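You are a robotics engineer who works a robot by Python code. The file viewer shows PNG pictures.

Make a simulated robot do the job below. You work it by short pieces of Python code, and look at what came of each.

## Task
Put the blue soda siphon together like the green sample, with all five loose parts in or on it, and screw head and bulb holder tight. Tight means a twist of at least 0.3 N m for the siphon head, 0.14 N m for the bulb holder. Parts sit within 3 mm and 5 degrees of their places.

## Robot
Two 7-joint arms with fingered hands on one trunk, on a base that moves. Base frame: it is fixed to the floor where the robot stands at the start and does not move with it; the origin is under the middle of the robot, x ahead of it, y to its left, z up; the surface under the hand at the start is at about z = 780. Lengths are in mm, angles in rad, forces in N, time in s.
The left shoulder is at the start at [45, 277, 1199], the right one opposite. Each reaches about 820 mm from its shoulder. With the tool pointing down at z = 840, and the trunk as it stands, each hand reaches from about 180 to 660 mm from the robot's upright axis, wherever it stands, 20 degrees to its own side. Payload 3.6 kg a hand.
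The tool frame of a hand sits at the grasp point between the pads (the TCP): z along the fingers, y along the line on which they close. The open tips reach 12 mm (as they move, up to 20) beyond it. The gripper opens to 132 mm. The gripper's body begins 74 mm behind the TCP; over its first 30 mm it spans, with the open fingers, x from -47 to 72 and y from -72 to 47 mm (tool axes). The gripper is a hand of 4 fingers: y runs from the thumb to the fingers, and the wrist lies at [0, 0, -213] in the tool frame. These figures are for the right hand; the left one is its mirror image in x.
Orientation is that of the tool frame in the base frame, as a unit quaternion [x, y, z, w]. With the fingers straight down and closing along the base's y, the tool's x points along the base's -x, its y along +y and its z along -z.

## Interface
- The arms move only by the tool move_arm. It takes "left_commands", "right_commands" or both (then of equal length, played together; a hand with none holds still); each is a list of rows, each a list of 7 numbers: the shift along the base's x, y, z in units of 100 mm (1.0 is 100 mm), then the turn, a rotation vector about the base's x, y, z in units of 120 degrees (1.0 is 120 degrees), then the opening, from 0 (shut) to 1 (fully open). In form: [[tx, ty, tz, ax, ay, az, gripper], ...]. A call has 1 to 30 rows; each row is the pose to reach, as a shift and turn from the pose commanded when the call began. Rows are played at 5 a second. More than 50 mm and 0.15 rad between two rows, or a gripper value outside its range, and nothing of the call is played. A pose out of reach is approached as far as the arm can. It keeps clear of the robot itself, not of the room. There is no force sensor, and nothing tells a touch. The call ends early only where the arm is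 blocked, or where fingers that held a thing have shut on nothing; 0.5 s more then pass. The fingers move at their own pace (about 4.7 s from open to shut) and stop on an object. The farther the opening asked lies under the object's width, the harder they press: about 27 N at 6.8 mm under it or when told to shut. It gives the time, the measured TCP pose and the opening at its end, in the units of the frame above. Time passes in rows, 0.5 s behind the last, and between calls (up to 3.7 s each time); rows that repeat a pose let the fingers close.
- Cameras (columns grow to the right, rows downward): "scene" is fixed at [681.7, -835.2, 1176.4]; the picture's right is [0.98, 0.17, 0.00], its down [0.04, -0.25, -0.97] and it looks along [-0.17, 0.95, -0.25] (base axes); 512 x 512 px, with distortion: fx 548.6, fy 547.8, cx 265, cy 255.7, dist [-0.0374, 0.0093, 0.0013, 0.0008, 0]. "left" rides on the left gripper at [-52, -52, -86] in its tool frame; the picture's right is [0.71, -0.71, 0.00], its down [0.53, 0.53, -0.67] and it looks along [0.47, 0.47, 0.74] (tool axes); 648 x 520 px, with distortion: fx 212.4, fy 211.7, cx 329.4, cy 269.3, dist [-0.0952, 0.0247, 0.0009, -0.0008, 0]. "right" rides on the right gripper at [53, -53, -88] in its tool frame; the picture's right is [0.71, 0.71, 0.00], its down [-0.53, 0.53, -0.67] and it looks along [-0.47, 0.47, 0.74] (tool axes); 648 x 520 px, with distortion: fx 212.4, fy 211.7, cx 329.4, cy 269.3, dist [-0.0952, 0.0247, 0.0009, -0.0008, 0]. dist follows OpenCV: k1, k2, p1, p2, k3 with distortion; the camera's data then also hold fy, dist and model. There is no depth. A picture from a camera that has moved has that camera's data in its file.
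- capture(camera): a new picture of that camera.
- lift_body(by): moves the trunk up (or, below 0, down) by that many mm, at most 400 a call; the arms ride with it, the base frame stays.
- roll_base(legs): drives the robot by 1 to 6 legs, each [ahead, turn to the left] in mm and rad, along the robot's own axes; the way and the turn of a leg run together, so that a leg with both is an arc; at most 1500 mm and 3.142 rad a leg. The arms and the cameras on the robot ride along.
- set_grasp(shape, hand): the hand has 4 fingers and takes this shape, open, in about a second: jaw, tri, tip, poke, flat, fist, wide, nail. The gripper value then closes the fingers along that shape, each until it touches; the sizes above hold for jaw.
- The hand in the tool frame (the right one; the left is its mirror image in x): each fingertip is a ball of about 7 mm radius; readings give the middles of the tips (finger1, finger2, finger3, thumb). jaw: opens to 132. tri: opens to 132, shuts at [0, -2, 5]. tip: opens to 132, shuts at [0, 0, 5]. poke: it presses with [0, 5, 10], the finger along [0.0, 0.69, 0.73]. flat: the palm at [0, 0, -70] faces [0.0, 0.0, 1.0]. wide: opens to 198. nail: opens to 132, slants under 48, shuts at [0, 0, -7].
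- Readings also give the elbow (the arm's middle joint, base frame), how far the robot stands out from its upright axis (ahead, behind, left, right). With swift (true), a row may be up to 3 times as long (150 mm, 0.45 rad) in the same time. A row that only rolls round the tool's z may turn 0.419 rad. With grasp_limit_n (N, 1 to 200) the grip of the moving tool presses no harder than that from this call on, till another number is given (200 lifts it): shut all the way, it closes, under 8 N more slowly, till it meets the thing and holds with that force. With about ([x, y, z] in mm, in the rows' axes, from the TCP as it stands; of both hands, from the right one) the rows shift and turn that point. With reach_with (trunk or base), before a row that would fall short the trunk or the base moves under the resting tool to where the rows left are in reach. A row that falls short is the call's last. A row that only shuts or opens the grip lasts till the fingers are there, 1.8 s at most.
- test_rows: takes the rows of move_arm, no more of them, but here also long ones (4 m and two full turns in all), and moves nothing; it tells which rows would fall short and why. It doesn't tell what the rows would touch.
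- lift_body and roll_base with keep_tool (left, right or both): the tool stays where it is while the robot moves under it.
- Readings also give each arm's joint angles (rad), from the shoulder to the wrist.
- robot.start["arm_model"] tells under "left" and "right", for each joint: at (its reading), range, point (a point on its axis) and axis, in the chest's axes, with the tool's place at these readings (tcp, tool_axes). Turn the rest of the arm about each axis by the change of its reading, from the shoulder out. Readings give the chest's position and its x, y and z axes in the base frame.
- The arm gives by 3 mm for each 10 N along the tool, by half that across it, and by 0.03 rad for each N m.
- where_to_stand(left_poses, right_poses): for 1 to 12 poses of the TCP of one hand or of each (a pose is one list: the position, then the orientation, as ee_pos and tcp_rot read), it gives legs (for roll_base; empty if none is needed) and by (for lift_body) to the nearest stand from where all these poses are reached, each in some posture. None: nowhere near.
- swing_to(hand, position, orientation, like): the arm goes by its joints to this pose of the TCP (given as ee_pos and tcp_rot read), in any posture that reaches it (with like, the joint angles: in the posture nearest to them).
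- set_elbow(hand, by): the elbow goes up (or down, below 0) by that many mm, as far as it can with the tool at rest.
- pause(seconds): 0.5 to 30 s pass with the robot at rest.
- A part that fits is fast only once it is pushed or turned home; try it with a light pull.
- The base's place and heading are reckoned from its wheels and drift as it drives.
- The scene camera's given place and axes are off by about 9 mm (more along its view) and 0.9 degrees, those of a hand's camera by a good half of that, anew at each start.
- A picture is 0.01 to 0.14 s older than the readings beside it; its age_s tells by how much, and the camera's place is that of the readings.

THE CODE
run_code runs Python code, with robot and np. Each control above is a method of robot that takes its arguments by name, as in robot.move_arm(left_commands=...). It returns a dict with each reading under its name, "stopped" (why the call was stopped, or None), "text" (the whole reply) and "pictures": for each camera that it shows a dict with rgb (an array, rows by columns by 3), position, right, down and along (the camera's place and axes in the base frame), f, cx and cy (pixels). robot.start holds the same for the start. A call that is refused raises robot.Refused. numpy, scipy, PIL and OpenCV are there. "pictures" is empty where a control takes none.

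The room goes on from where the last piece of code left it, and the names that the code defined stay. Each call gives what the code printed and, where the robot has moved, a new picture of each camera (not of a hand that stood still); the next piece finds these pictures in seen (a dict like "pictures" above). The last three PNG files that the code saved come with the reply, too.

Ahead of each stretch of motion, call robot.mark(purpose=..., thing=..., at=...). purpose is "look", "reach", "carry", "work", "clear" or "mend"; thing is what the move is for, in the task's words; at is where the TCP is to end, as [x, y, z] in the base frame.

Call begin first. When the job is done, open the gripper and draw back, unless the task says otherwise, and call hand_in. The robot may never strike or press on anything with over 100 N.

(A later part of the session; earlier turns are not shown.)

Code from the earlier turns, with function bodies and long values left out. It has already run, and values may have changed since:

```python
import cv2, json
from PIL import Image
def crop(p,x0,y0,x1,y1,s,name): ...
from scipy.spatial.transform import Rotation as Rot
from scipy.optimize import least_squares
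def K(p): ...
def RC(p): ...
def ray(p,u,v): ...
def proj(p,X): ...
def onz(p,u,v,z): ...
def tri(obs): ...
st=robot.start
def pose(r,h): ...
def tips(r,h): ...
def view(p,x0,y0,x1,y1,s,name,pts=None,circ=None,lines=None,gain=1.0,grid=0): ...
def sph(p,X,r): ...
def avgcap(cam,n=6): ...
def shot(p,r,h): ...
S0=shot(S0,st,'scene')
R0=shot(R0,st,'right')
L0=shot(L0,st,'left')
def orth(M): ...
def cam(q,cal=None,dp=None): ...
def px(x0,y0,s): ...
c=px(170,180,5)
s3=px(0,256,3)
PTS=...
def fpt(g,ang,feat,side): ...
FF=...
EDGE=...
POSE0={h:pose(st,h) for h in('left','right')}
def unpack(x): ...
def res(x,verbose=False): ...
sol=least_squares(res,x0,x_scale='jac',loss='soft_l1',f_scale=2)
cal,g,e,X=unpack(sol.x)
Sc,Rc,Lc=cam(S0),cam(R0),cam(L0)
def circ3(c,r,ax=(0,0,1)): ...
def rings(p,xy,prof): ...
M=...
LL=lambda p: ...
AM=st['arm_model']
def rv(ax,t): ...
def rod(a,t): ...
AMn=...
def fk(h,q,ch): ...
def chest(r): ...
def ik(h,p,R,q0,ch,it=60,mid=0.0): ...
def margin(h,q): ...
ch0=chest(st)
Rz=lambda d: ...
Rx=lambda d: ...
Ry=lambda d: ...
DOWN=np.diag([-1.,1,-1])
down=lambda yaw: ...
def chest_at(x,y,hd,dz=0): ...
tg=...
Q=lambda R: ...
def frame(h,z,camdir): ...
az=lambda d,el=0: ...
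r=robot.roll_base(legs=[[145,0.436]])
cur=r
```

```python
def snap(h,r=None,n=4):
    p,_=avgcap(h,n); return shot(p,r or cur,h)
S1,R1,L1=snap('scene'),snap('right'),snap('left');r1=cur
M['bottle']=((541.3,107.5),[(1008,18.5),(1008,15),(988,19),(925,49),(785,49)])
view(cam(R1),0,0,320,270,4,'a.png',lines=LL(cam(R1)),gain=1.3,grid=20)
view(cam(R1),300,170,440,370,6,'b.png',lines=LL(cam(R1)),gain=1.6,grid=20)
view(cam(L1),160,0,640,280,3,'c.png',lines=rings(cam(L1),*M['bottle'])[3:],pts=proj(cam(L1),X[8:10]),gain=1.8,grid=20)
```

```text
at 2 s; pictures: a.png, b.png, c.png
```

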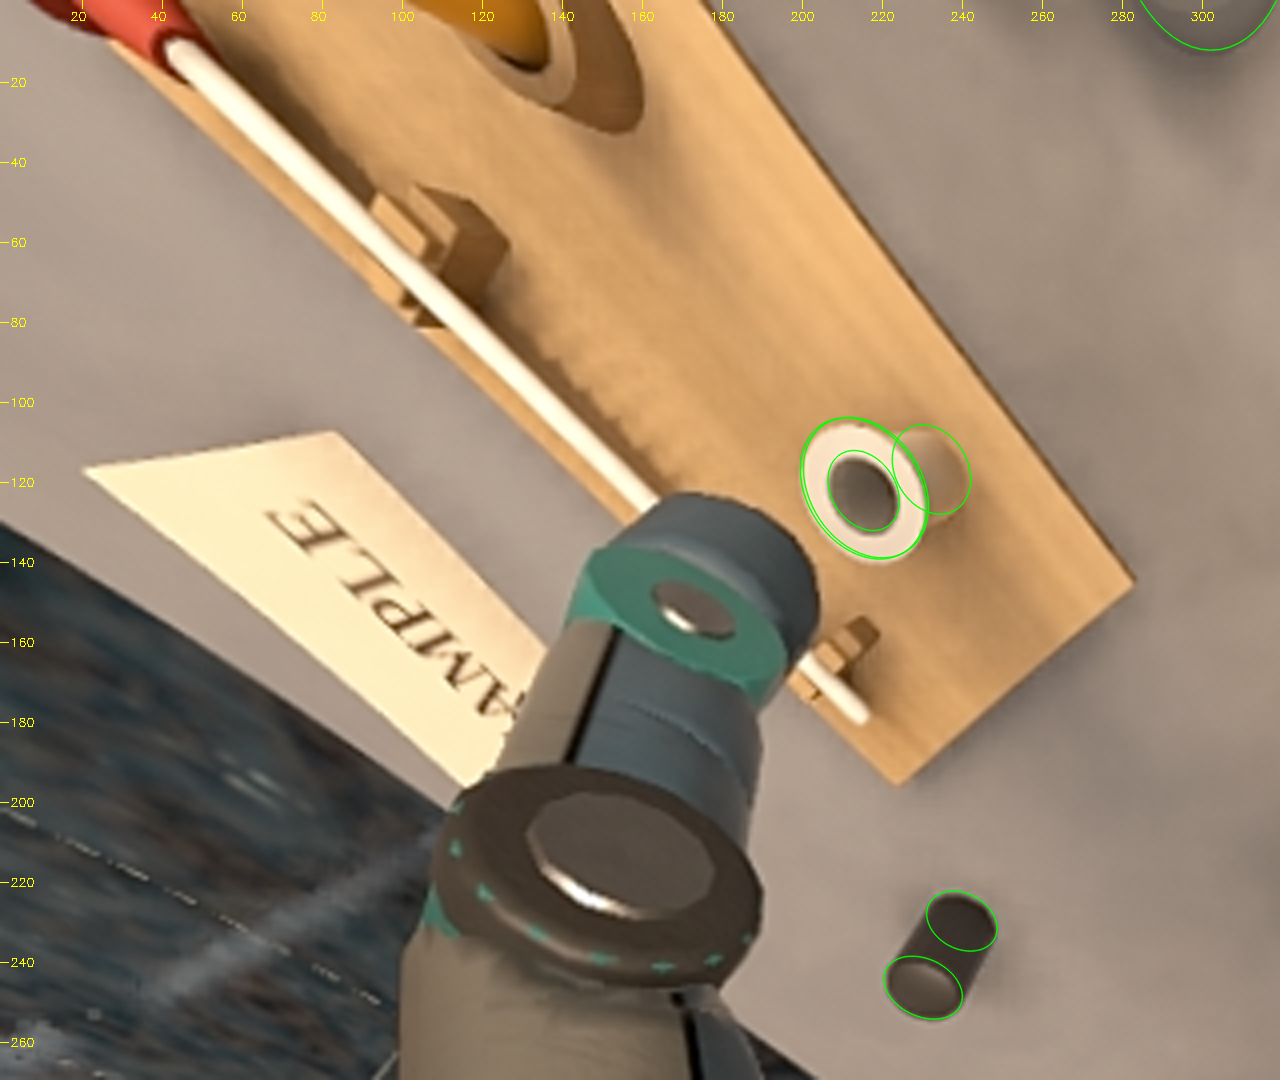

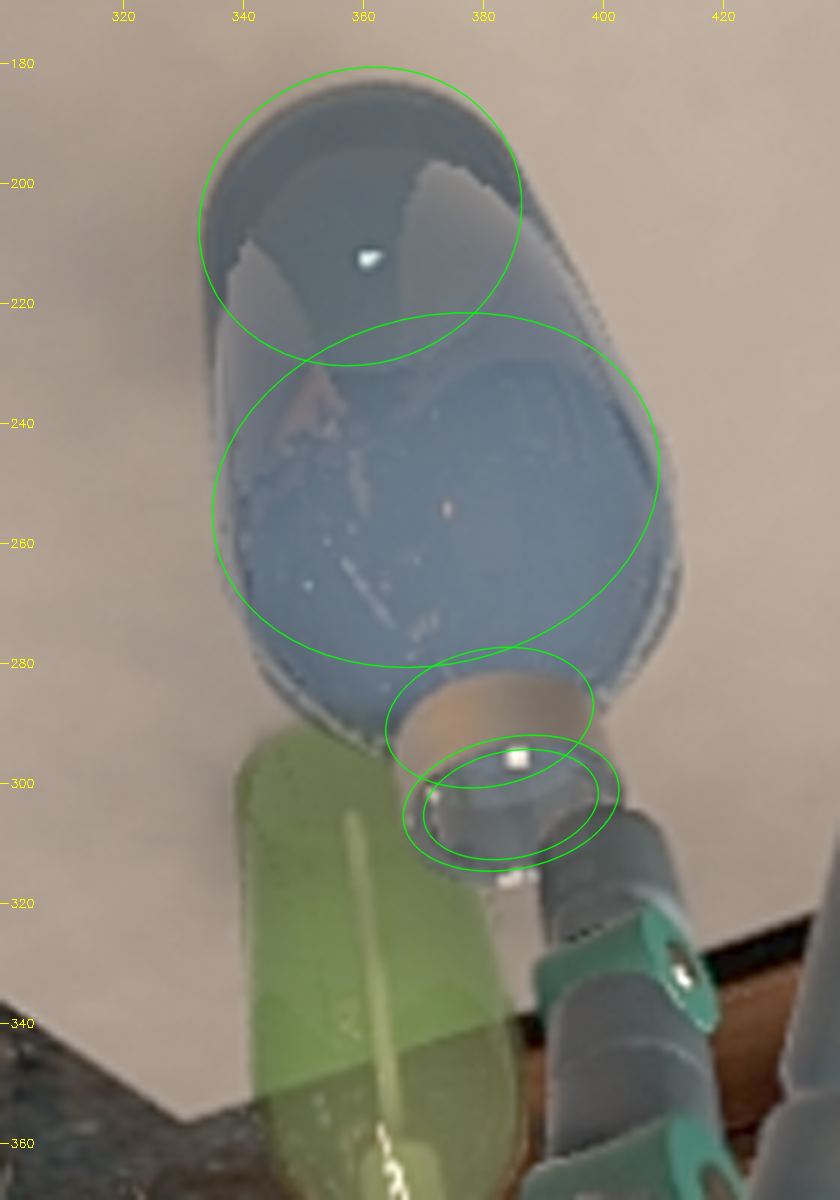

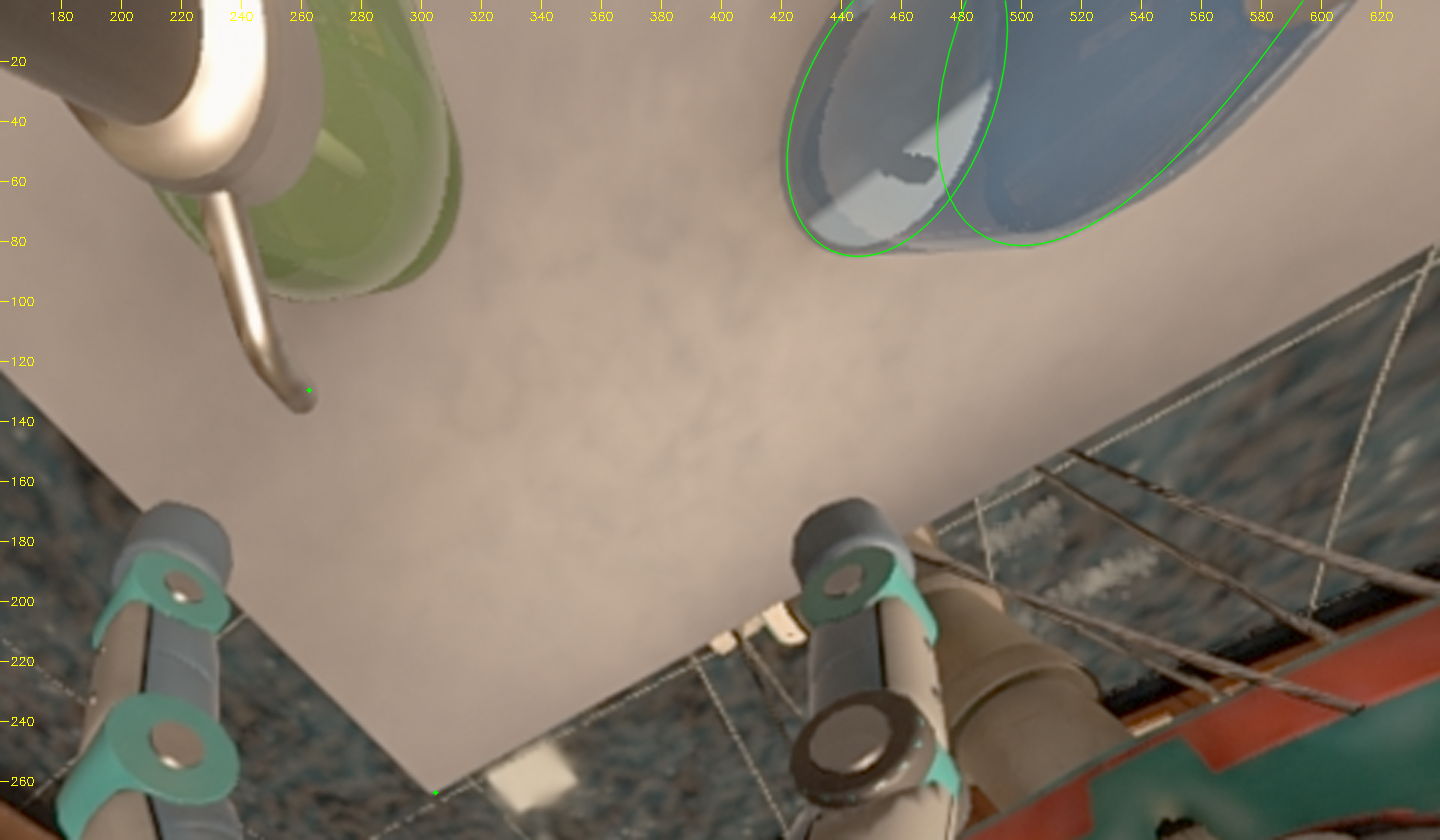

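```python
from scipy.ndimage import map_coordinates, gaussian_filter1d
def rays(p,UV):
    n=cv2.undistortPointsIter(np.array(UV,float).reshape(-1,1,2),K(p),np.array(p['dist'],float),None,None,(3,100,1e-9))[:,0]
    d=np.c_[n,np.ones(len(n))]@RC(p);return d/np.linalg.norm(d,axis=1)[:,None]
def edges(p,C,w=2.5,thr=4):
    # C: Nx2 ordered curve in px -> subpixel edge points
    im=np.asarray(p['rgb'],np.float32);T=np.gradient(C,axis=0);T/=np.linalg.norm(T,axis=1)[:,None];N=np.c_[-T[:,1],T[:,0]]
    s=np.arange(-w-1.5,w+1.51,.1);out=[]
    for c_,n in zip(C,N):
        if not(3<c_[0]<im.shape[1]-4 and 3<c_[1]<im.shape[0]-4):continue
        Pp=c_+s[:,None]*n;v=np.stack([map_coordinates(im[...,k],[Pp[:,1],Pp[:,0]],order=1) for k in range(3)],1)
        g_=np.linalg.norm(gaussian_filter1d(v,5,axis=0,order=1,mode='nearest'),axis=1)*10;g_[np.abs(s)>w+.01]=0;i=g_.argmax()
        if g_[i]>thr and abs(s[i])<w-.05: out.append(Pp[i])
    return np.array(out).reshape(-1,2)
def sil(p,A,B,r,side,n=12):
    A=np.array(A,float);B=np.array(B,float);ax=(B-A)/np.linalg.norm(B-A);d=A-p['position'];d-=ax*(d@ax);D=np.linalg.norm(d);d/=D
    off=-d*r*r/D+side*np.cross(d,ax)*r*np.sqrt(1-r*r/D/D);return proj(p,np.linspace(A,B,n)+off)
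def rcyl(p,UV,A,ax,r):
    d=rays(p,UV);n=np.cross(d,ax);n/=np.linalg.norm(n,axis=1)[:,None];v=np.array(A)-p['position']
    return (np.abs(n@v)-r)*p['f']/(v@p['along'])
def rring(p,UV,c_,r,ax=(0,0,1)):
    C=proj(p,circ3(c_,r*1.001,ax));A_=C[:-1];E=C[1:]-A_;W=UV[:,None]-A_[None];t=np.clip((W*E).sum(2)/(E*E).sum(1),0,1)
    D=np.linalg.norm(W-t[...,None]*E,axis=2);i=D.argmin(1);k=np.arange(len(UV));return (E[i,0]*W[k,i,1]-E[i,1]*W[k,i,0])/np.linalg.norm(E[i],axis=1)
def arc(p,c_,r,a0,a1,n=16):
    d=p['position']-np.array(c_);t=np.arctan2(d[1],d[0])+np.radians(np.linspace(a0,a1,n));return proj(p,np.array(c_)+r*np.c_[np.cos(t),np.sin(t),0*t])
q4=px(0,0,4);q6=px(300,170,6);q3=px(160,0,3)
PTS['insert'].append((R1,q4(863,493)));PTS['bc'].append((R1,q4(1135,581)));PTS['ttip'].append((R1,q4(865,718)));PTS['tc'].append((L1,q3(432,796)))
PTS['gt']+=[(R1,q6(352,815)),(L1,q3(355,166))];PTS['gsp'].append((L1,q3(302,401)))
PTS['tc2']=[(S0,s3(1202,63)),(R1,q6(185,1122))];PTS['card']=[(S0,s3(1490,603)),(R1,q4(335,431))];PTS['bc2']=[(R0,c(547,671)),(R1,q4(897,786))]
del PTS['neck']
ED=[]
for q,z0,z1,sides in[(S0,800,915,(1,-1)),(R1,800,915,(1,-1)),(R0,800,915,(1,))]:
    p=cam(q)
    for sd in sides: ED.append((q,'bottle',edges(p,sil(p,[541.5,110,z0],[541.5,110,z1],49,sd),2),860))
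p=cam(L1);
for sd in (1,-1):ED.append((L1,'bottle',edges(p,sil(p,[541.5,110,800],[541.5,110,915],49,sd),3),860))
for q in (S0,R0,R1):
    p=cam(q)
    for sd in(1,-1): ED.append((q,'holder',edges(p,sil(p,[778,74,786],[778,74,830],17.5,sd,6),2),808))
ED=[e_ for e_ in ED if len(e_[2])]
shots=[R0,L0,R1,L1];names=list(PTS)
def unpack(x): return {'scene':x[:6],'right':x[6:12],'left':x[12:18]},x[18:24],x[24:29],x[29:32],x[32:56].reshape(4,6),x[56:62].reshape(2,3),x[62:].reshape(-1,3)
def res(x,verbose=False):
    cal,g,e,od,dps,cy,X=unpack(x);o=[];D={}
    for q,dp in zip(shots,dps):
        d=dp.copy()
        if q is R0 or q is L0: d[:2]+=od[:2]+od[2]*np.array([-q['t'][1],q['t'][0]]);d[5]+=od[2]
        D[id(q)]=d
    C={id(q):cam(q,cal,D.get(id(q))) for q in [S0]+shots}
    o+=list(od/np.array([2,2,.004]))+list((dps/np.array([.4,.4,.4,.002,.002,.002])).ravel())
    o+=list(cal['scene']/np.array([8,8,15,.015,.015,.015]))
    for h in('right','left'): o+=list(cal[h]/np.array([5,5,10,.009,.009,.009]))
    for n,Xi in zip(names,X):
        ds=[proj(C[id(q)],Xi)[0]-uv for q,uv in PTS[n]];o+=list(np.ravel(ds)/(1 if n in('gsp','spout','lever','holder') else .4))
        if verbose: print(n,Xi,np.ravel(ds))
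    for q,h,ang,f,sd,uv,sg in FF:
        t,R=POSE0[h];dp=D[id(R0 if h=='right' else L0)];d=proj(C[id(q)],t+dp[:3]+Rot.from_rotvec(dp[3:]).apply(R@fpt(g,ang,f,sd)))[0]-uv;o+=list(d/sg)
    for i,n in enumerate(EDGE):
        for q,uv in EDGE[n]:
            Y=onz(C[id(q)],*uv,e[4]);o.append((Y[0]-e[2*i]-e[2*i+1]*Y[1])/(2+3*i))
    for q,n,UV,z in ED:
        k=cy[int(n=='holder')];d=rcyl(C[id(q)],UV,[k[0],k[1],z],[0,0,1],k[2]);o+=list(d/.9)
        if verbose: print(n,q['cam'],len(d),np.median(d).round(2),d.std().round(2))
    o+=[(e[4]-780)/3,(X[names.index('tc')][2]-e[4])/.5,(X[names.index('tc2')][2]-e[4])/.5,(X[names.index('bc')][2]-X[names.index('bc2')][2])/.5]
    return np.array(o)
x0=np.r_[sol.x[:29],np.zeros(27),541.5,110,49,778,74,17.5,np.concatenate([tri([(cam(q),*uv) for q,uv in PTS[n]])[0] for n in names])]
sol2=least_squares(res,x0,x_scale='jac',loss='soft_l1',f_scale=1.5,max_nfev=30)
res(sol2.x,True);cal,g,e,od,dps,cy,X=unpack(sol2.x)
for k in cal: print(k,cal[k][:3],np.degrees(cal[k][3:]))
print(g,e,od*[1,1,1000],cy,sol2.cost)
CAL={k:v.copy() for k,v in cal.items()}
p=cam(R1);zt=X[names.index('ttip')][2]
print('cone end',onz(p,*q4(176,55),zt),'block',onz(p,*q4(385,193),zt+1),onz(p,*q4(440,245),zt+1))
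print('stub end',onz(cam(S0),*px(370,355,10)(718,1030),zt),'gasket',onz(cam(S0),*px(370,355,10)(681,970),zt))
```

```text
head [ 530.17 -176.01  853.58] [-0.17  0.15 -0.04  0.3 ]
insert [672.87 -92.75 848.51] [ 0.18 -0.02  0.05  0.11  0.12 -0.13]
holder [777.24  73.62 837.48] [-0.1   0.2  -0.02  0.37]
bc [621.73 -33.87 790.83] [-0.18  0.14 -0.29  0.71  0.12  0.01]
ttip [736.23 -32.33 815.  ] [ 0.14 -0.19  0.04 -0.34  0.03 -0.04]
spout [ 462.44 -151.12  791.85] [ 0.27 -0.17  0.07 -0.41]
lever [ 599.46 -203.19  788.65] [-0.16  0.14 -0.04  0.33]
tc [216.48 501.79 780.24] [-0.21  0.04 -0.04  0.38 -0.03 -0.54]
gsp [ 540.09  375.42 1001.46] [-1.45  0.64 -0.02  1.   -0.05 -0.74]
gt [612.63 360.19 803.47] [ 0.26 -0.12  0.04 -0.36  0.01  0.08 -0.02  0.26]
tc2 [793.62 653.09 780.15] [-0.02 -0.14 -0.06 -0.08]
card [ 867.94 -180.24  780.95] [-0.09  0.07 -0.08  0.1 ]
bc2 [757.06   0.64 790.91] [-0.   -0.38 -0.05  0.13]
bottle scene 12 0.04 0.87
bottle scene 12 0.0 0.86
bottle right 8 0.58 0.83
bottle right 11 0.03 0.23
bottle right 12 0.12 0.7
bottle left 12 0.0 0.26
holder scene 6 0.11 0.11
holder scene 6 0.14 0.13
holder right 6 -0.0 0.16
holder right 6 -0.1 0.11
holder right 6 -0.16 0.05
holder right 6 -0.02 0.09
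scene [  7.09 -10.55   3.96] [-0.79  0.24  0.7 ]
right [ 4.97  2.16 12.17] [ 0.29 -0.43 -0.15]
left [  0.13  -4.25 -13.52] [-0.02  0.34 -0.56]
[ 68.9    6.76 -12.03  58.92   7.5  -38.79] [340.31  -0.25 959.28  -0.25 780.2 ] [-0.51 -0.46  1.13] [[540.83 111.17  49.29]
 [777.71  74.    17.28]] 42.53558570870197
cone end [ 786.38 -221.07  815.  ] block [ 764.76 -196.21  816.  ] [ 761.5  -186.06  816.  ]
stub end [ 789.89 -248.16  815.  ] gasket [ 787.09 -236.64  815.  ]
at 2 s; pictures: none, as the robot has not moved
```

```python
from scipy.spatial.transform import Slerp
from scipy.interpolate import PchipInterpolator
def torows(h,poses,base=None):
    p0,R0_=base or pose(cur,h)
    return [[*map(float,(p-p0)/100),*map(float,Rot.from_matrix(R@R0_.T).as_rotvec()/np.radians(120)),float(g_)] for p,R,g_ in poses]
def path(h,wps,g0,base=None):
    # wps: (row index, pos, R, grip); smooth through the points
    p0,R0_=base or pose(cur,h);t=[0]+[w[0] for w in wps];Pp=np.array([p0]+[w[1] for w in wps],float)
    f=PchipInterpolator([-1]+t+[t[-1]+1],np.vstack([Pp[0],Pp,Pp[-1]]));sl=Slerp(t,Rot.from_matrix([R0_]+[w[2] for w in wps]))
    return [(f(k),sl(k).as_matrix(),np.interp(k,t,[g0]+[w[3] for w in wps])) for k in range(1,t[-1]+1)]
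def steps(h,poses,base=None):
    L=[base or pose(cur,h)]+poses
    return max(np.linalg.norm(b_[0]-a_[0]) for a_,b_ in zip(L,L[1:])),max(Rot.from_matrix(b_[1]@a_[1].T).magnitude() for a_,b_ in zip(L,L[1:]))
def sim(h,poses,every=3):
    q=np.array(cur[h+'_joint angles']);ch=chest(cur)
    for i,(p,R,g_) in enumerate(poses):
        q,er=ik(h,p,R,q,ch,mid=.03)
        if i%every==0 or i==len(poses)-1 or er>1: print(i,p,round(er),q,fk(h,q,ch)[2][3])
def show(r,hs=('left','right')):
    print('t',r['t'],'stopped',r['stopped'],'chest',r['chest position'])
    for h in hs:
        p,R=pose(r,h);print(h,p,'z',(R[:,2]*1000).round(),'w',r[h+'_width'],'tips',r[h+'_fingertips'],'q',r[h+'_joint angles'],'elbow',r[h+'_elbow'])
    extra=[l for l in r['text'].split('\n') if not l.startswith(('t:','left_','right_','trunk','robot x','stands','chest'))]
    if extra: print(extra)
BOT=np.array([540.8,111.2,0]);Z=np.array([0,0,1.])
RL=frame('left',az(-55),az(-145));GL=BOT-6*az(-55)+870*Z
robot.mark(purpose='reach',thing='blue bottle',at=GL.round().tolist())
cur=robot.set_grasp(shape='wide',hand='left');show(cur,['left'])
Rs=Slerp([0,1],Rot.from_matrix([pose(cur,'left')[1],RL]))
Rm=Rs(.55).as_matrix()
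pl=path('left',[(9,np.array([365,345,1190])+213*Rm[:,2],Rm,.95),(17,GL-60*az(-55)+30*Z,RL,.9),(20,GL-40*az(-55)+3*Z,RL,.88)],1)
print(steps('left',pl));sim('left',pl)
for i,(p,R,g_) in enumerate(pl):
    pts=p+np.vstack([cur['left_fingertips'],[-62,-62,-100],[0,0,-80],[0,0,-213]])@R.T
    print(i,[round(np.linalg.norm(pts-np.c_[np.tile(o[:2],(7,1)),np.clip(pts[:,2],o[2],o[3])],axis=1).min()) for o in[(613,360,780,1106),(540,375,1000,1030),(541,111,780,1008)]],round(pts[:,2].min()),end=' | ')
INS=np.array([672.9,-92.8,0])
pr=path('right',[(12,INS+900*Z,down(50),.5),(20,INS+900*Z,down(50),.42)],1)
print(robot.test_rows(left_commands=torows('left',pl),right_commands=torows('right',pr))['text'])
```

```text
t 3.2 stopped None chest [148.3, 16.6, 1177.9]
left [ 465.5  335.3 1128.3] z [   -2.    -2. -1000.] w 192.2 tips [[-104.3, -0.4, -16.4], [-0.3, 104.2, -17.2], [104.3, -0.3, -17.0], [0.1, -102.2, -16.1]] q [1.599, 0.866, -1.004, 1.766, -1.337, 1.843, -0.283] elbow [259.7, 525.7, 1260.9]
(np.float64(32.23968260491004), 0.15154648717551178)
0 [ 467.73  334.32 1127.32] 0 [ 1.62  0.93 -1.05  1.86 -1.38  1.72 -0.37] [ 244.93  530.92 1269.08]
3 [ 492.57  321.53 1114.32] 0 [ 1.6   1.04 -1.12  2.08 -1.63  1.39 -0.55] [ 216.6   549.   1269.39]
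6 [ 522.22  299.16 1090.52] 0 [ 1.46  1.08 -1.16  2.22 -2.01  1.06 -0.7 ] [ 201.22  563.93 1234.77]
9 [ 529.23  271.5  1057.79] 0 [ 1.17  1.06 -1.13  2.28 -2.46  0.74 -0.88] [ 179.1   575.01 1163.71]
12 [516.68 222.69 987.77] 0 [ 0.71  0.87 -1.02  2.18 -2.72  0.4  -1.38] [ 143.4   546.48 1034.28]
15 [504.12 175.06 915.42] 0 [ 0.73  0.76 -1.29  1.86 -2.51 -0.19 -2.01] [ 162.3   524.04 1010.53]
18 [511.44 151.48 877.35] 0 [ 0.87  0.65 -1.54  1.64 -2.38 -0.46 -2.18] [ 209.74  503.61 1018.43]
19 [514.42 148.88 873.  ] 0 [ 0.89  0.63 -1.57  1.61 -2.34 -0.48 -2.21] [ 216.15  499.98 1019.6 ]
0 [70, 127, 192] 1133 | 1 [72, 138, 189] 1118 | 2 [77, 138, 183] 1102 | 3 [83, 122, 175] 1085 | 4 [92, 106, 164] 1067 | 5 [101, 93, 153] 1048 | 6 [84, 82, 142] 1030 | 7 [67, 75, 131] 1012 | 8 [53, 71, 124] 996 | 9 [45, 66, 117] 977 | 10 [45, 61, 112] 954 | 11 [56, 64, 112] 928 | 12 [74, 79, 112] 901 | 13 [95, 100, 95] 876 | 14 [116, 120, 92] 853 | 15 [135, 140, 101] 836 | 16 [151, 156, 110] 826 | 17 [157, 166, 104] 814 | 18 [161, 176, 99] 803 | 19 [162, 180, 95] 799 | every row is in reach
left fingertips at the last pose, as now bent (base frame): [[444.0, 121.0, 948.0], [564.0, 205.0, 948.0], [564.0, 205.0, 801.0], [445.0, 120.0, 801.0]]
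right fingertips at the last pose, as now bent (base frame): [[627.0, -149.0, 896.0], [618.0, -48.0, 896.0], [720.0, -39.0, 896.0], [729.0, -141.0, 896.0]]
at 3 s; pictures: scene, left
```

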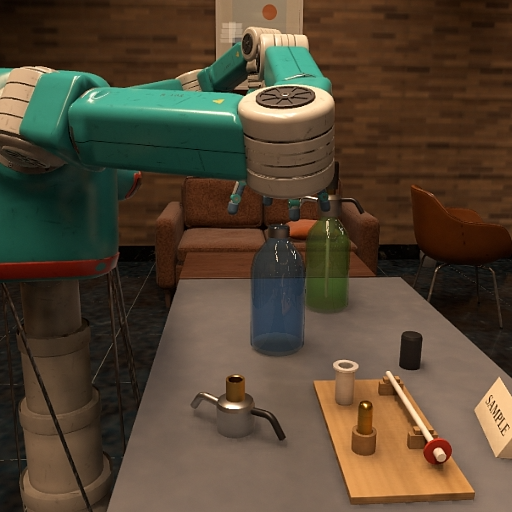

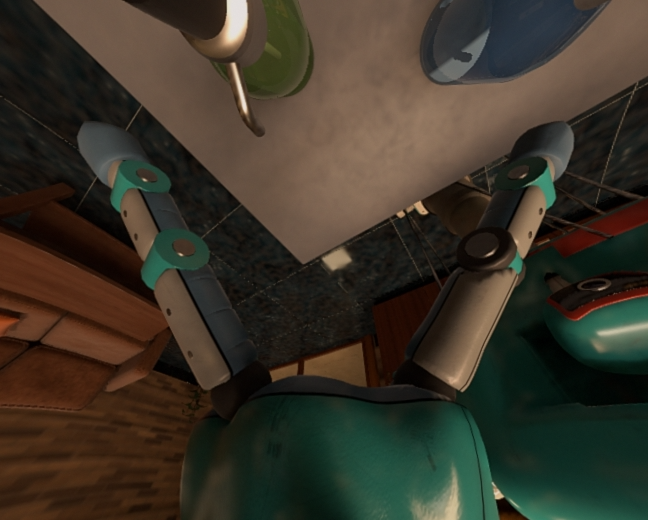

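```python
def bott_r(z): return np.interp(z,[780,930,950,970,988,1008],[49,49,44,33,20,19])
def handpts(rr):
    o=[]
    for a_ in(0,90,180,270):
        for rad,z in[(rr,-12),(.8*rr,-35),(.55*rr,-58),(38,-78)]: o.append(rad*az(a_)+z*Z)
    return np.array(o+[[-65,-65,-100],[0,0,-213]])
def clear(pl):
    m=[]
    for p,R,g_ in pl:
        pts=p+handpts(7+99*g_)@R.T;z=pts[:,2]
        dg=np.hypot(np.linalg.norm(pts[:,:2]-[613,360],axis=1)-np.maximum(bott_r(z),26),np.maximum(z-1106,0))
        ds=np.min([np.linalg.norm(pts-o,axis=1)-5 for o in([540,375,1001],[555,372,1026],[580,367,1026])],0)
        db=np.hypot(np.maximum(np.linalg.norm(pts[:,:2]-BOT[:2],axis=1)-bott_r(z),0),np.maximum(z-1008,0))
        dc=np.linalg.norm(pts-[260,70,1080],axis=1)-90
        m.append([dg.min()-9,ds.min()-9,db.min()-9,dc.min(),z.min()-789])
    return np.array(m)
for W,f in[([340,280,1190],.55),([330,270,1150],.6),([320,290,1120],.65),([330,250,1190],.6),([300,300,1080],.7),([350,240,1220],.55)]:
    Rm=Rs(f).as_matrix()
    pl=path('left',[(11,np.array(W)+213*Rm[:,2],Rm,.88),(19,GL-75*az(-55)+30*Z,RL,.88),(22,GL-40*az(-55)+3*Z,RL,.88)],.97)
    m=clear(pl);q=np.array(cur['left_joint angles']);qs=[]
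    for p,R,g_ in pl: q,er=ik('left',p,R,q,chest(cur),mid=.03);qs.append(np.r_[margin('left',q),-er])
    print(W,f,m[:-3].min(0),np.min(qs,0),steps('left',pl))
```

```text
[340, 280, 1190] 0.55 [41.39 78.6  56.36 73.91 44.45] [ 1.3   1.03  1.    0.11  0.04  0.27  0.79 -0.  ] (np.float64(27.252150597376446), 0.13949165296836874)
[330, 270, 1150] 0.6 [41.65 79.08 56.36 64.03 44.45] [ 1.31  1.03  0.99  0.1   0.02  0.28  0.78 -0.05] (np.float64(21.687313084331194), 0.13526463318144857)
[320, 290, 1120] 0.65 [42.15 70.85 56.36 63.02 44.45] [ 1.33  1.03  0.98  0.07  0.03  0.28  0.77 -0.  ] (np.float64(20.624541931415788), 0.1465366859465695)
[330, 250, 1190] 0.6 [ 42.1  105.83  56.17  54.81  44.45] [ 1.28  1.03  0.99  0.09  0.02  0.28  0.79 -0.  ] (np.float64(30.04682013464868), 0.13526463318144857)
[300, 300, 1080] 0.7 [42.57 71.65 56.36 49.89 44.45] [ 1.34  1.03  0.97  0.02  0.02  0.29  0.76 -8.29] (np.float64(22.690254874676402), 0.15780873871169016)
[350, 240, 1220] 0.55 [ 41.46 106.95  51.32  61.97  44.45] [ 1.24  1.03  1.    0.13  0.02  0.27  0.79 -0.05] (np.float64(33.68997618728594), 0.13949165296836874)
at 3 s; pictures: none, as the robot has not moved
```

```python
def go(left=None,right=None,base=None,quiet=False,**kw):
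    global cur
    A={}
    if left is not None: A['left_commands']=torows('left',left,base if right is None else None)
    if right is not None: A['right_commands']=torows('right',right,base)
    cur=robot.move_arm(**A,**kw)
    if not quiet: show(cur,[h for h,v in(('left',left),('right',right)) if v is not None])
    return cur
Rm=Rs(.55).as_matrix()
pl=path('left',[(11,np.array([345,265,1200])+213*Rm[:,2],Rm,.88),(19,GL-75*az(-55)+30*Z,RL,.88),(22,GL-40*az(-55)+3*Z,RL,.88)],.97)
pr=path('right',[(12,INS+[-10,8,960],down(45),.6),(22,INS+880*Z,down(50),.42)],1)
t=robot.test_rows(left_commands=torows('left',pl),right_commands=torows('right',pr))['text'];print(t)
if t.startswith('every row'):
    robot.mark(purpose='reach',thing='blue bottle (left hand) and white neck insert (right hand)',at=[673,-93,880])
    go(pl,pr)
```

```text
every row is in reach
left fingertips at the last pose, as now bent (base frame): [[444.0, 121.0, 948.0], [564.0, 205.0, 948.0], [564.0, 205.0, 801.0], [445.0, 120.0, 801.0]]
right fingertips at the last pose, as now bent (base frame): [[627.0, -149.0, 876.0], [618.0, -48.0, 876.0], [720.0, -39.0, 876.0], [729.0, -141.0, 876.0]]
t 8.8 stopped None chest [149.5, 18.6, 1178.8]
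left [513.9 149.6 874.3] z [ 576. -818.    2.] w 172.8 tips [[-93.8, 0.0, -8.1], [0.1, 93.9, -8.2], [94.0, 0.6, -8.4], [0.0, -94.5, -8.6]] q [0.771, 0.635, -1.412, 1.634, -2.621, -0.396, -2.016] elbow [195.2, 501.3, 995.3]
right [671.  -93.6 882.2] z [    2.    -4. -1000.] w 55.6 tips [[33.8, 0.1, 4.9], [0.7, 33.9, 5.5], [-34.5, 0.6, 5.1], [0.4, -34.2, 4.6]] q [0.958, 1.162, -1.068, 1.869, 1.377, -1.449, -1.11] elbow [574.8, -362.2, 1139.1]
["left joints allow a turn about the tool's z of: [1.047, -5.411]", "right joints allow a turn about the tool's z of: [4.189, -1.92]"]
at 9 s; pictures: scene, right, left
```

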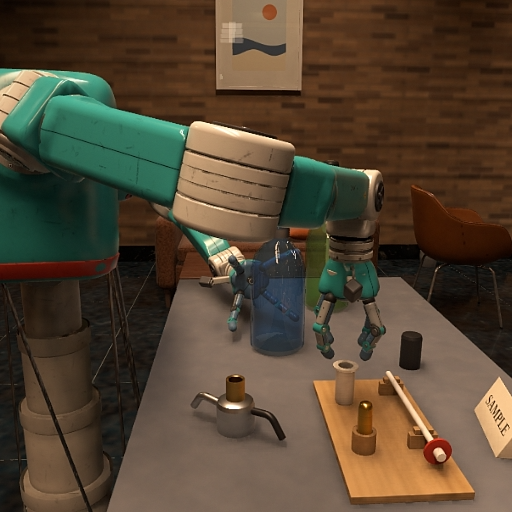

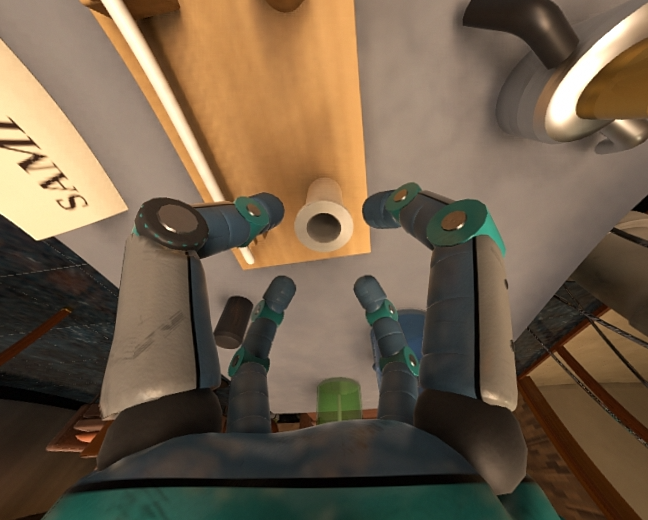

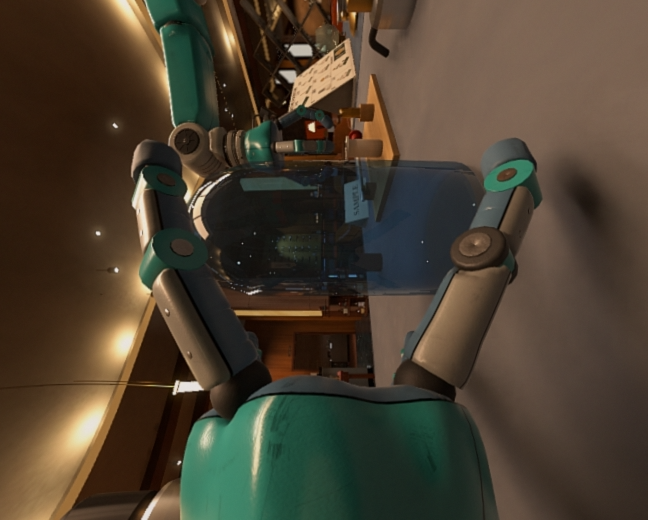

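```python
S2,R2,L2=snap('scene'),snap('right'),snap('left',n=8);r2=cur
im=view(L2,270,20,390,130,9,None,gain=1.1);Image.fromarray(np.rot90(im,-1)).save('a.png')
M['bottle']=((540.8,111.2),[(1008,18.5),(1008,15),(988,19),(925,49.3),(790,49.3)])
M['insert']=((672.9,-92.8),[(848.5,19),(848.5,10.5),(791,13.5)])
p=cam(R2);view(p,60,0,648,370,2,'b.png',lines=LL(p)+[proj(p,np.linspace([736.2,-32.3,815],[789.9,-248.2,815],30)[:22])]+[sph(p,X_,7) for X_ in tips(cur,'right')],gain=1.2,grid=20)
p=cam(L2);view(p,100,60,560,400,3,'c.png',lines=LL(p)+[sph(p,X_,7) for X_ in list(tips(cur,'right'))+list(tips(cur,'left'))],gain=1.8,grid=20)
q=dict(L2);q['t']=GL;q['R']=RL;print(proj(cam(q),[BOT+z*Z for z in(990,1008,1030,1060,1100)]))
```

```text
[[148.25 267.27]
 [123.72 267.52]
 [ 93.84 267.81]
 [ 50.93 268.19]
 [-18.77 268.68]]
at 9 s; pictures: a.png, b.png, c.png
```

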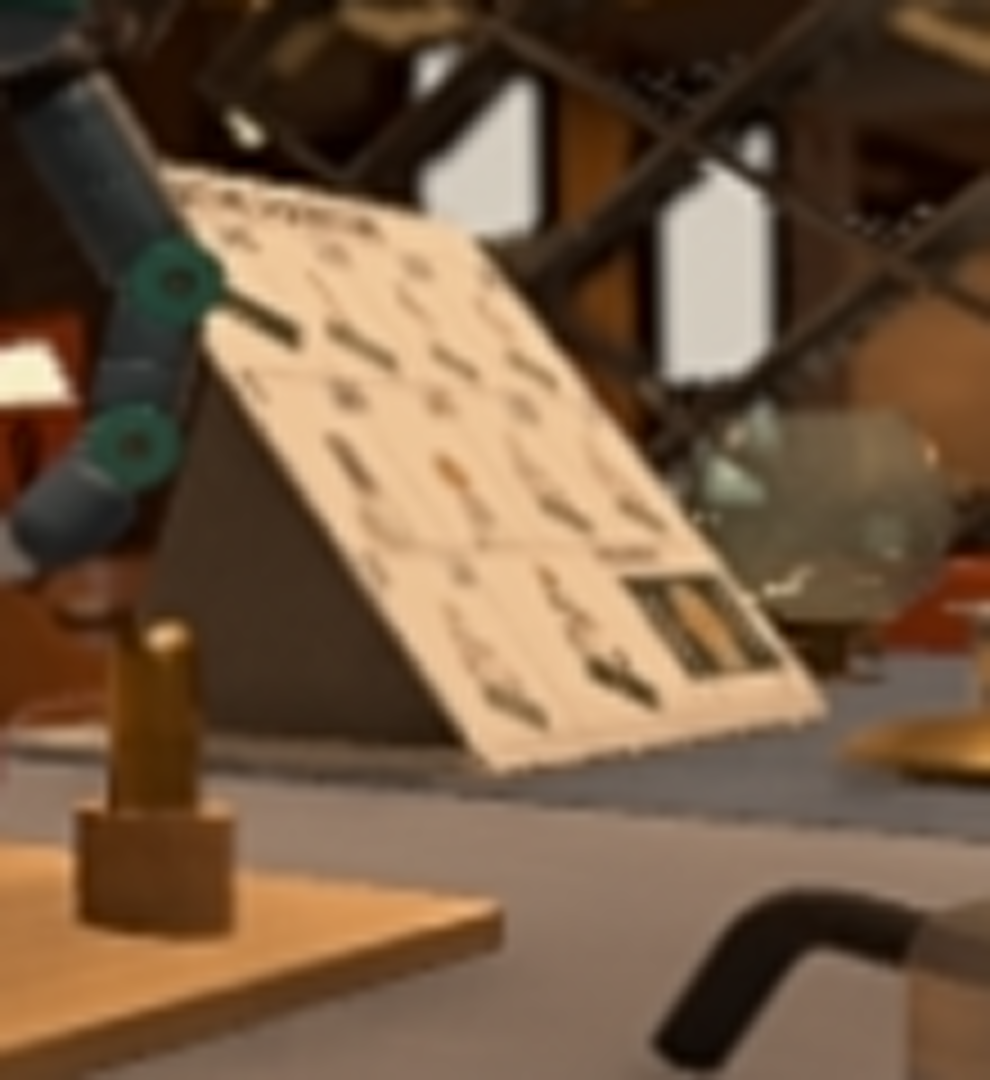

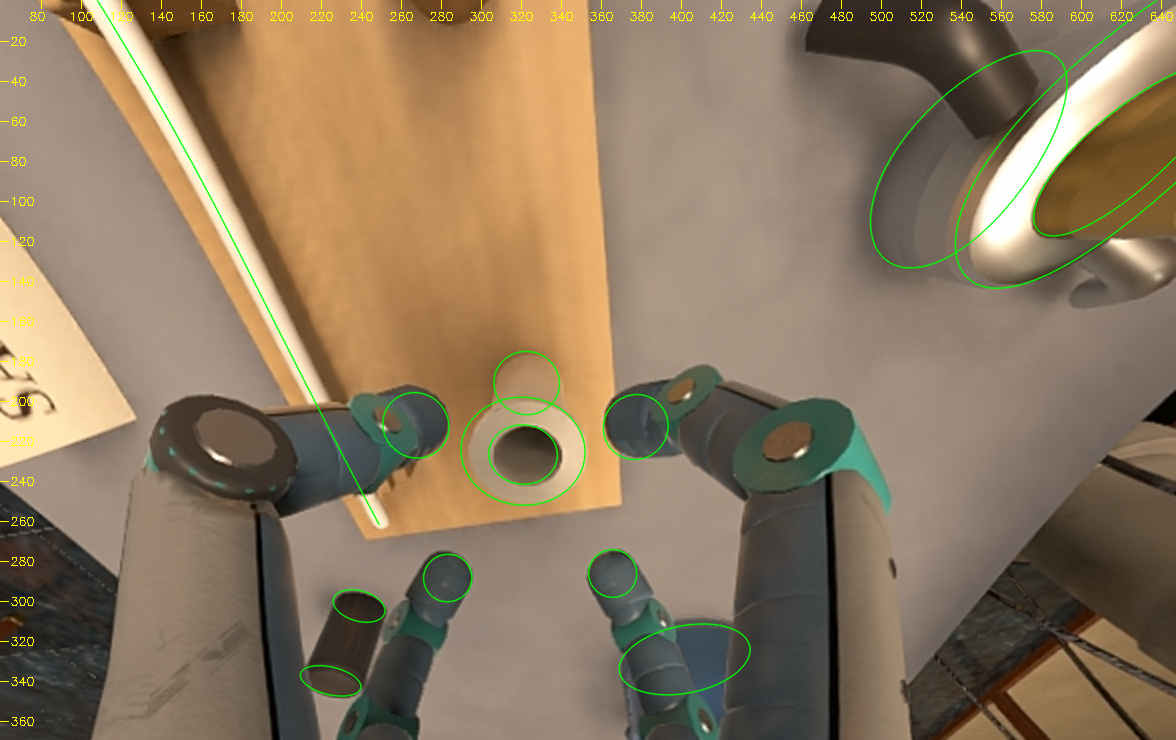

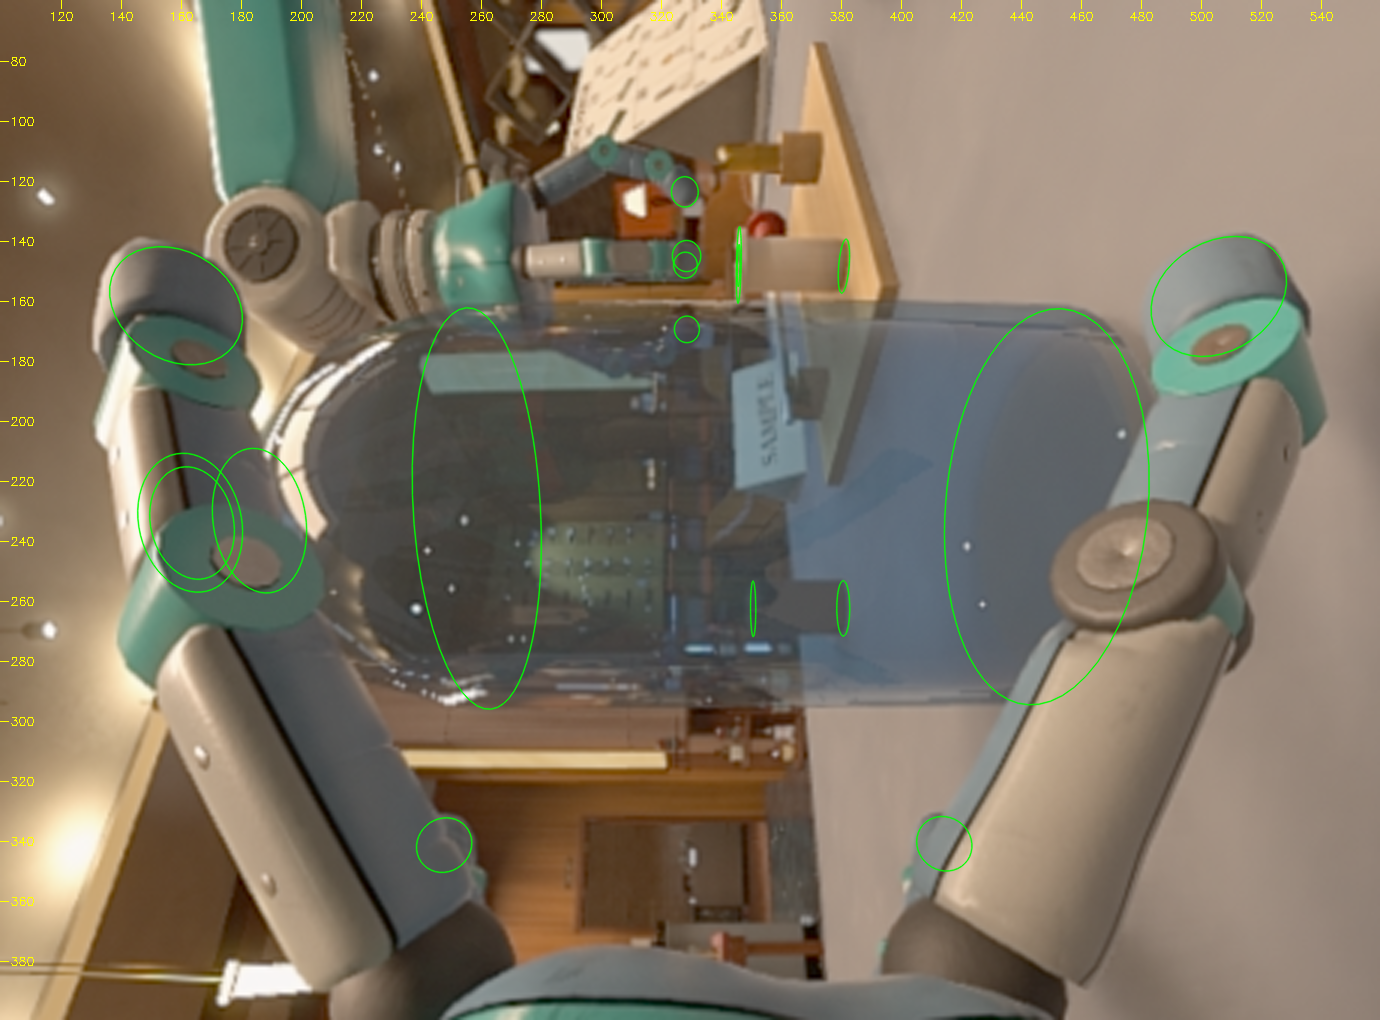

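```python
BOT=np.array([540.9,110.6,0]);INS=np.array([672.2,-92.6,0]);GL=BOT-4*az(-55)+870*Z
pl=path('left',[(5,GL,RL,.86),(6,GL,RL,.84)],.88)
pr=path('right',[(5,INS+842*Z,down(50),.40),(6,INS+842*Z,down(50),.34)],.42)
robot.mark(purpose='reach',thing='blue bottle (left hand) and white neck insert (right hand)',at=[672,-93,842])
go(pl,pr)
Zr=[0.]*6
cur=robot.move_arm(left_commands=[Zr+[.70],Zr+[.70]]);show(cur)
```

```text
t 11.1 stopped None chest [149.9, 17.4, 1179.8]
left [538.5 114.4 870.5] z [ 576. -818.    2.] w 166.7 tips [[-88.7, 0.0, -5.1], [-0.2, 89.0, -4.4], [89.3, -0.5, -4.9], [-0.3, -88.4, -6.7]] q [0.846, 0.511, -1.48, 1.525, -2.438, -0.407, -2.154] elbow [230.7, 470.6, 999.0]
right [672.9 -92.7 841.4] z [    2.     5. -1000.] w 44.2 tips [[27.2, -0.5, 3.9], [0.2, 26.0, 4.5], [-25.3, 0.5, 5.4], [-0.9, -28.2, 5.0]] q [0.902, 1.115, -1.103, 1.813, 1.311, -1.375, -1.14] elbow [571.2, -358.5, 1118.4]
["left joints allow a turn about the tool's z of: [1.047, -5.411]", "right joints allow a turn about the tool's z of: [4.538, -1.92]"]
t 12.6 stopped None chest [149.8, 17.5, 1179.8]
left [538.2 115.8 870. ] z [ 574. -819.    1.] w 140.2 tips [[-76.2, 0.0, 3.4], [-0.1, 76.0, 3.0], [75.8, -0.3, 2.9], [0.4, -76.8, 2.3]] q [0.846, 0.513, -1.48, 1.529, -2.438, -0.407, -2.154] elbow [228.9, 473.6, 994.6]
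right [672.9 -92.6 841.6] z [    2.     5. -1000.] w 46.0 tips [[29.6, -0.3, 5.1], [0.4, 28.5, 4.5], [-29.6, 0.2, 5.2], [-0.1, -29.0, 5.2]] q [0.902, 1.117, -1.103, 1.813, 1.311, -1.375, -1.14] elbow [571.2, -358.5, 1118.4]
["left joints allow a turn about the tool's z of: [1.047, -5.411]"]
at 13 s; pictures: scene, right, left
```

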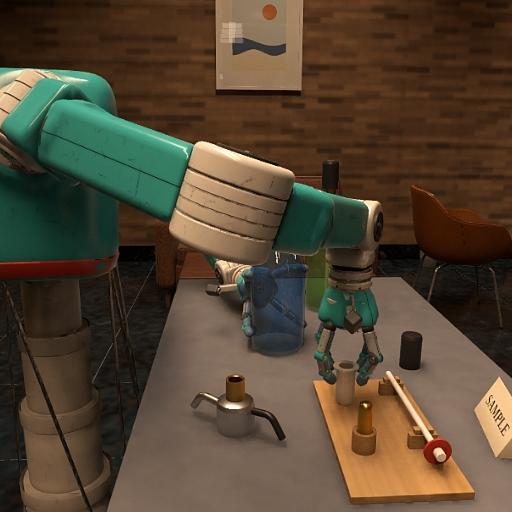

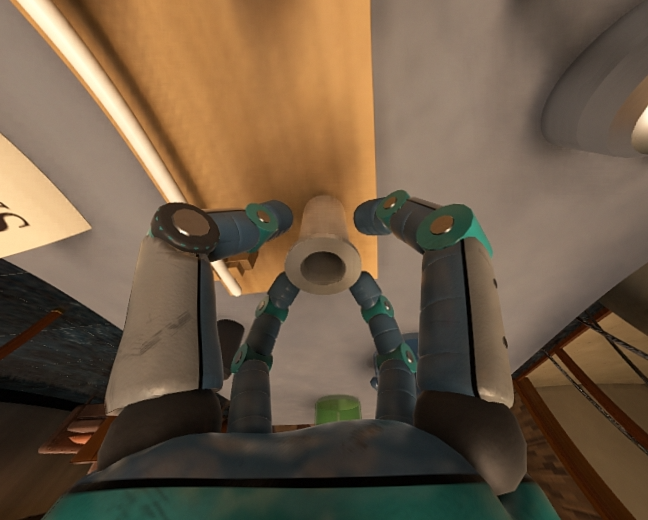

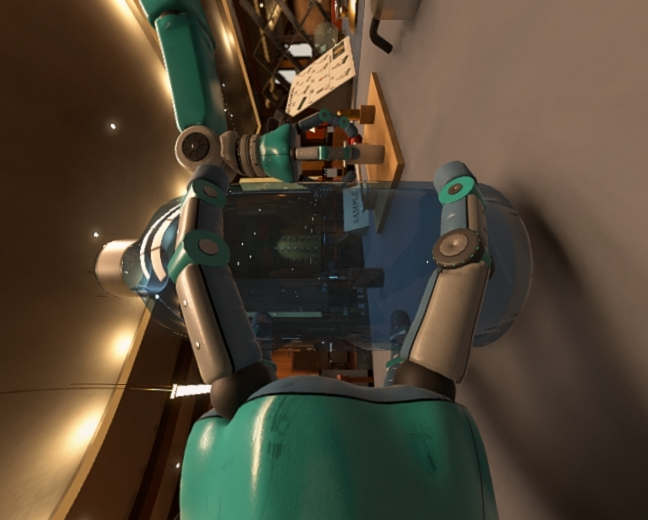

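```python
S3,R3,L3=snap('scene'),snap('right'),snap('left');r3=cur
M['bottle']=(tuple(BOT[:2]),[(1008,18.5),(988,19),(925,49.8),(870,49.8),(790,49.8)])
p=cam(L3);view(p,70,130,560,380,3,'a.png',lines=rings(p,*M['bottle'])+[sph(p,X_,7) for X_ in tips(cur,'left')],gain=1.8,grid=20)
p=cam(S3);i1=view(p,225,255,325,365,7,None,lines=rings(p,*M['bottle'])[-1:]+[sph(p,X_,7) for X_ in tips(cur,'left')],gain=1.6);i2=view(cam(S0),225,255,325,365,7,None,lines=rings(p,*M['bottle'])[-1:],gain=1.6)
Image.fromarray(np.hstack([i1,i2])).save('b.png')
print(np.linalg.norm(tips(cur,'left')[:,:2]-BOT[:2],axis=1))
```

```text
[53.26 54.42 54.33 53.26]
at 13 s; pictures: a.png, b.png
```

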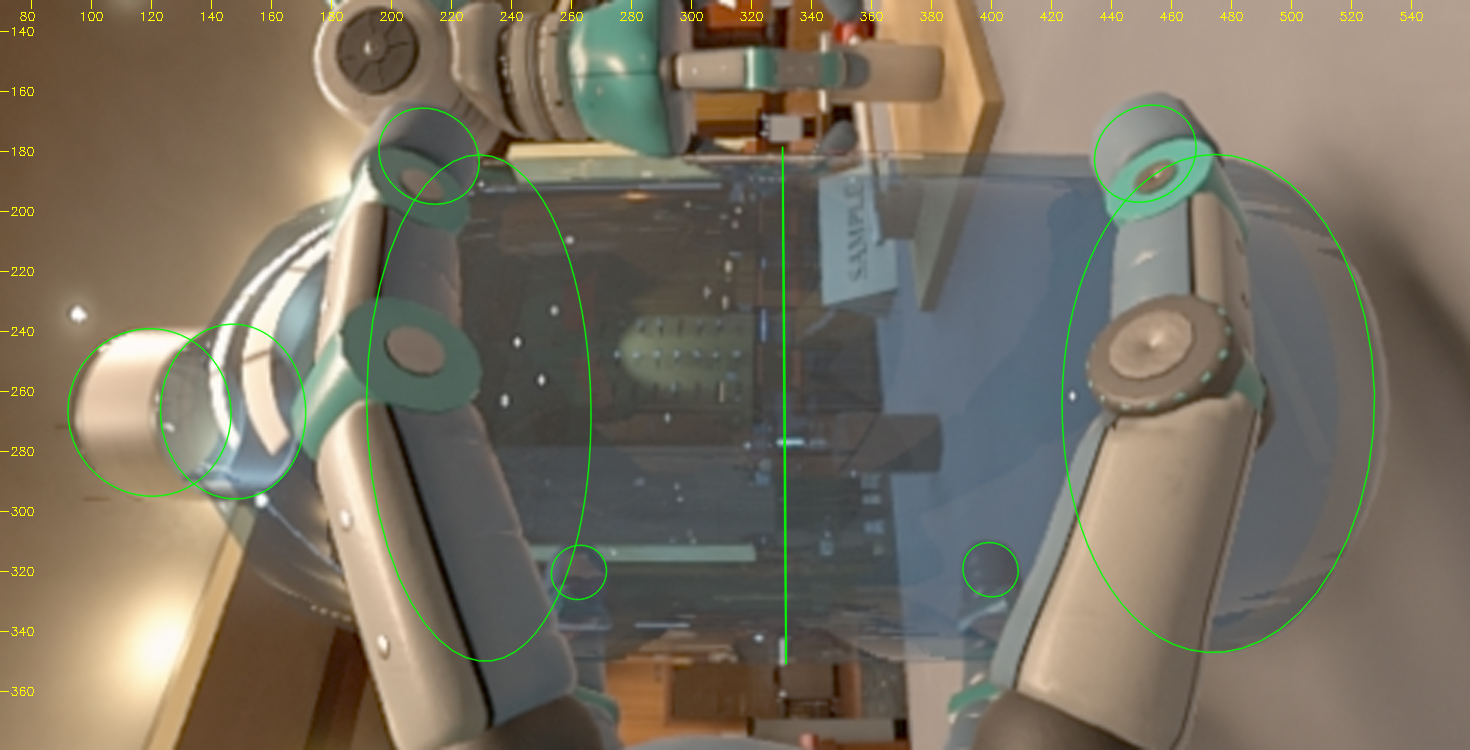

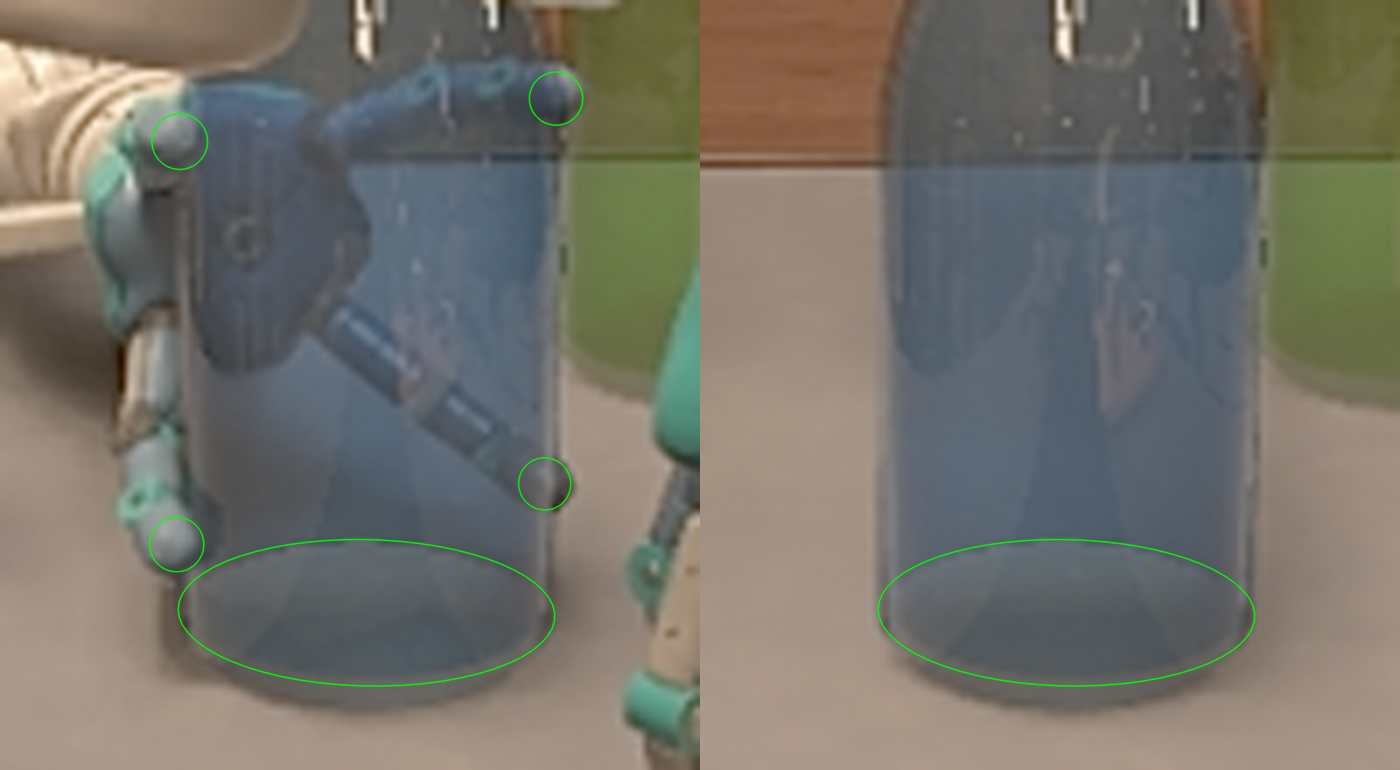

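```python
cur=robot.move_arm(right_commands=[Zr+[0]],grasp_limit_n=10);show(cur,['right'])
```

```text
t 14.5 stopped None chest [149.8, 17.6, 1179.8]
right [673.  -92.6 841.5] z [    2.     5. -1000.] w 23.7 tips [[18.0, -0.6, 4.5], [-0.4, 18.6, 5.3], [-17.0, 0.3, 4.0], [0.4, -16.9, 4.7]] q [0.902, 1.117, -1.103, 1.813, 1.311, -1.375, -1.14] elbow [571.2, -358.5, 1118.4]
["right joints allow a turn about the tool's z of: [4.538, -1.92]"]
at 14 s; pictures: scene, right
```

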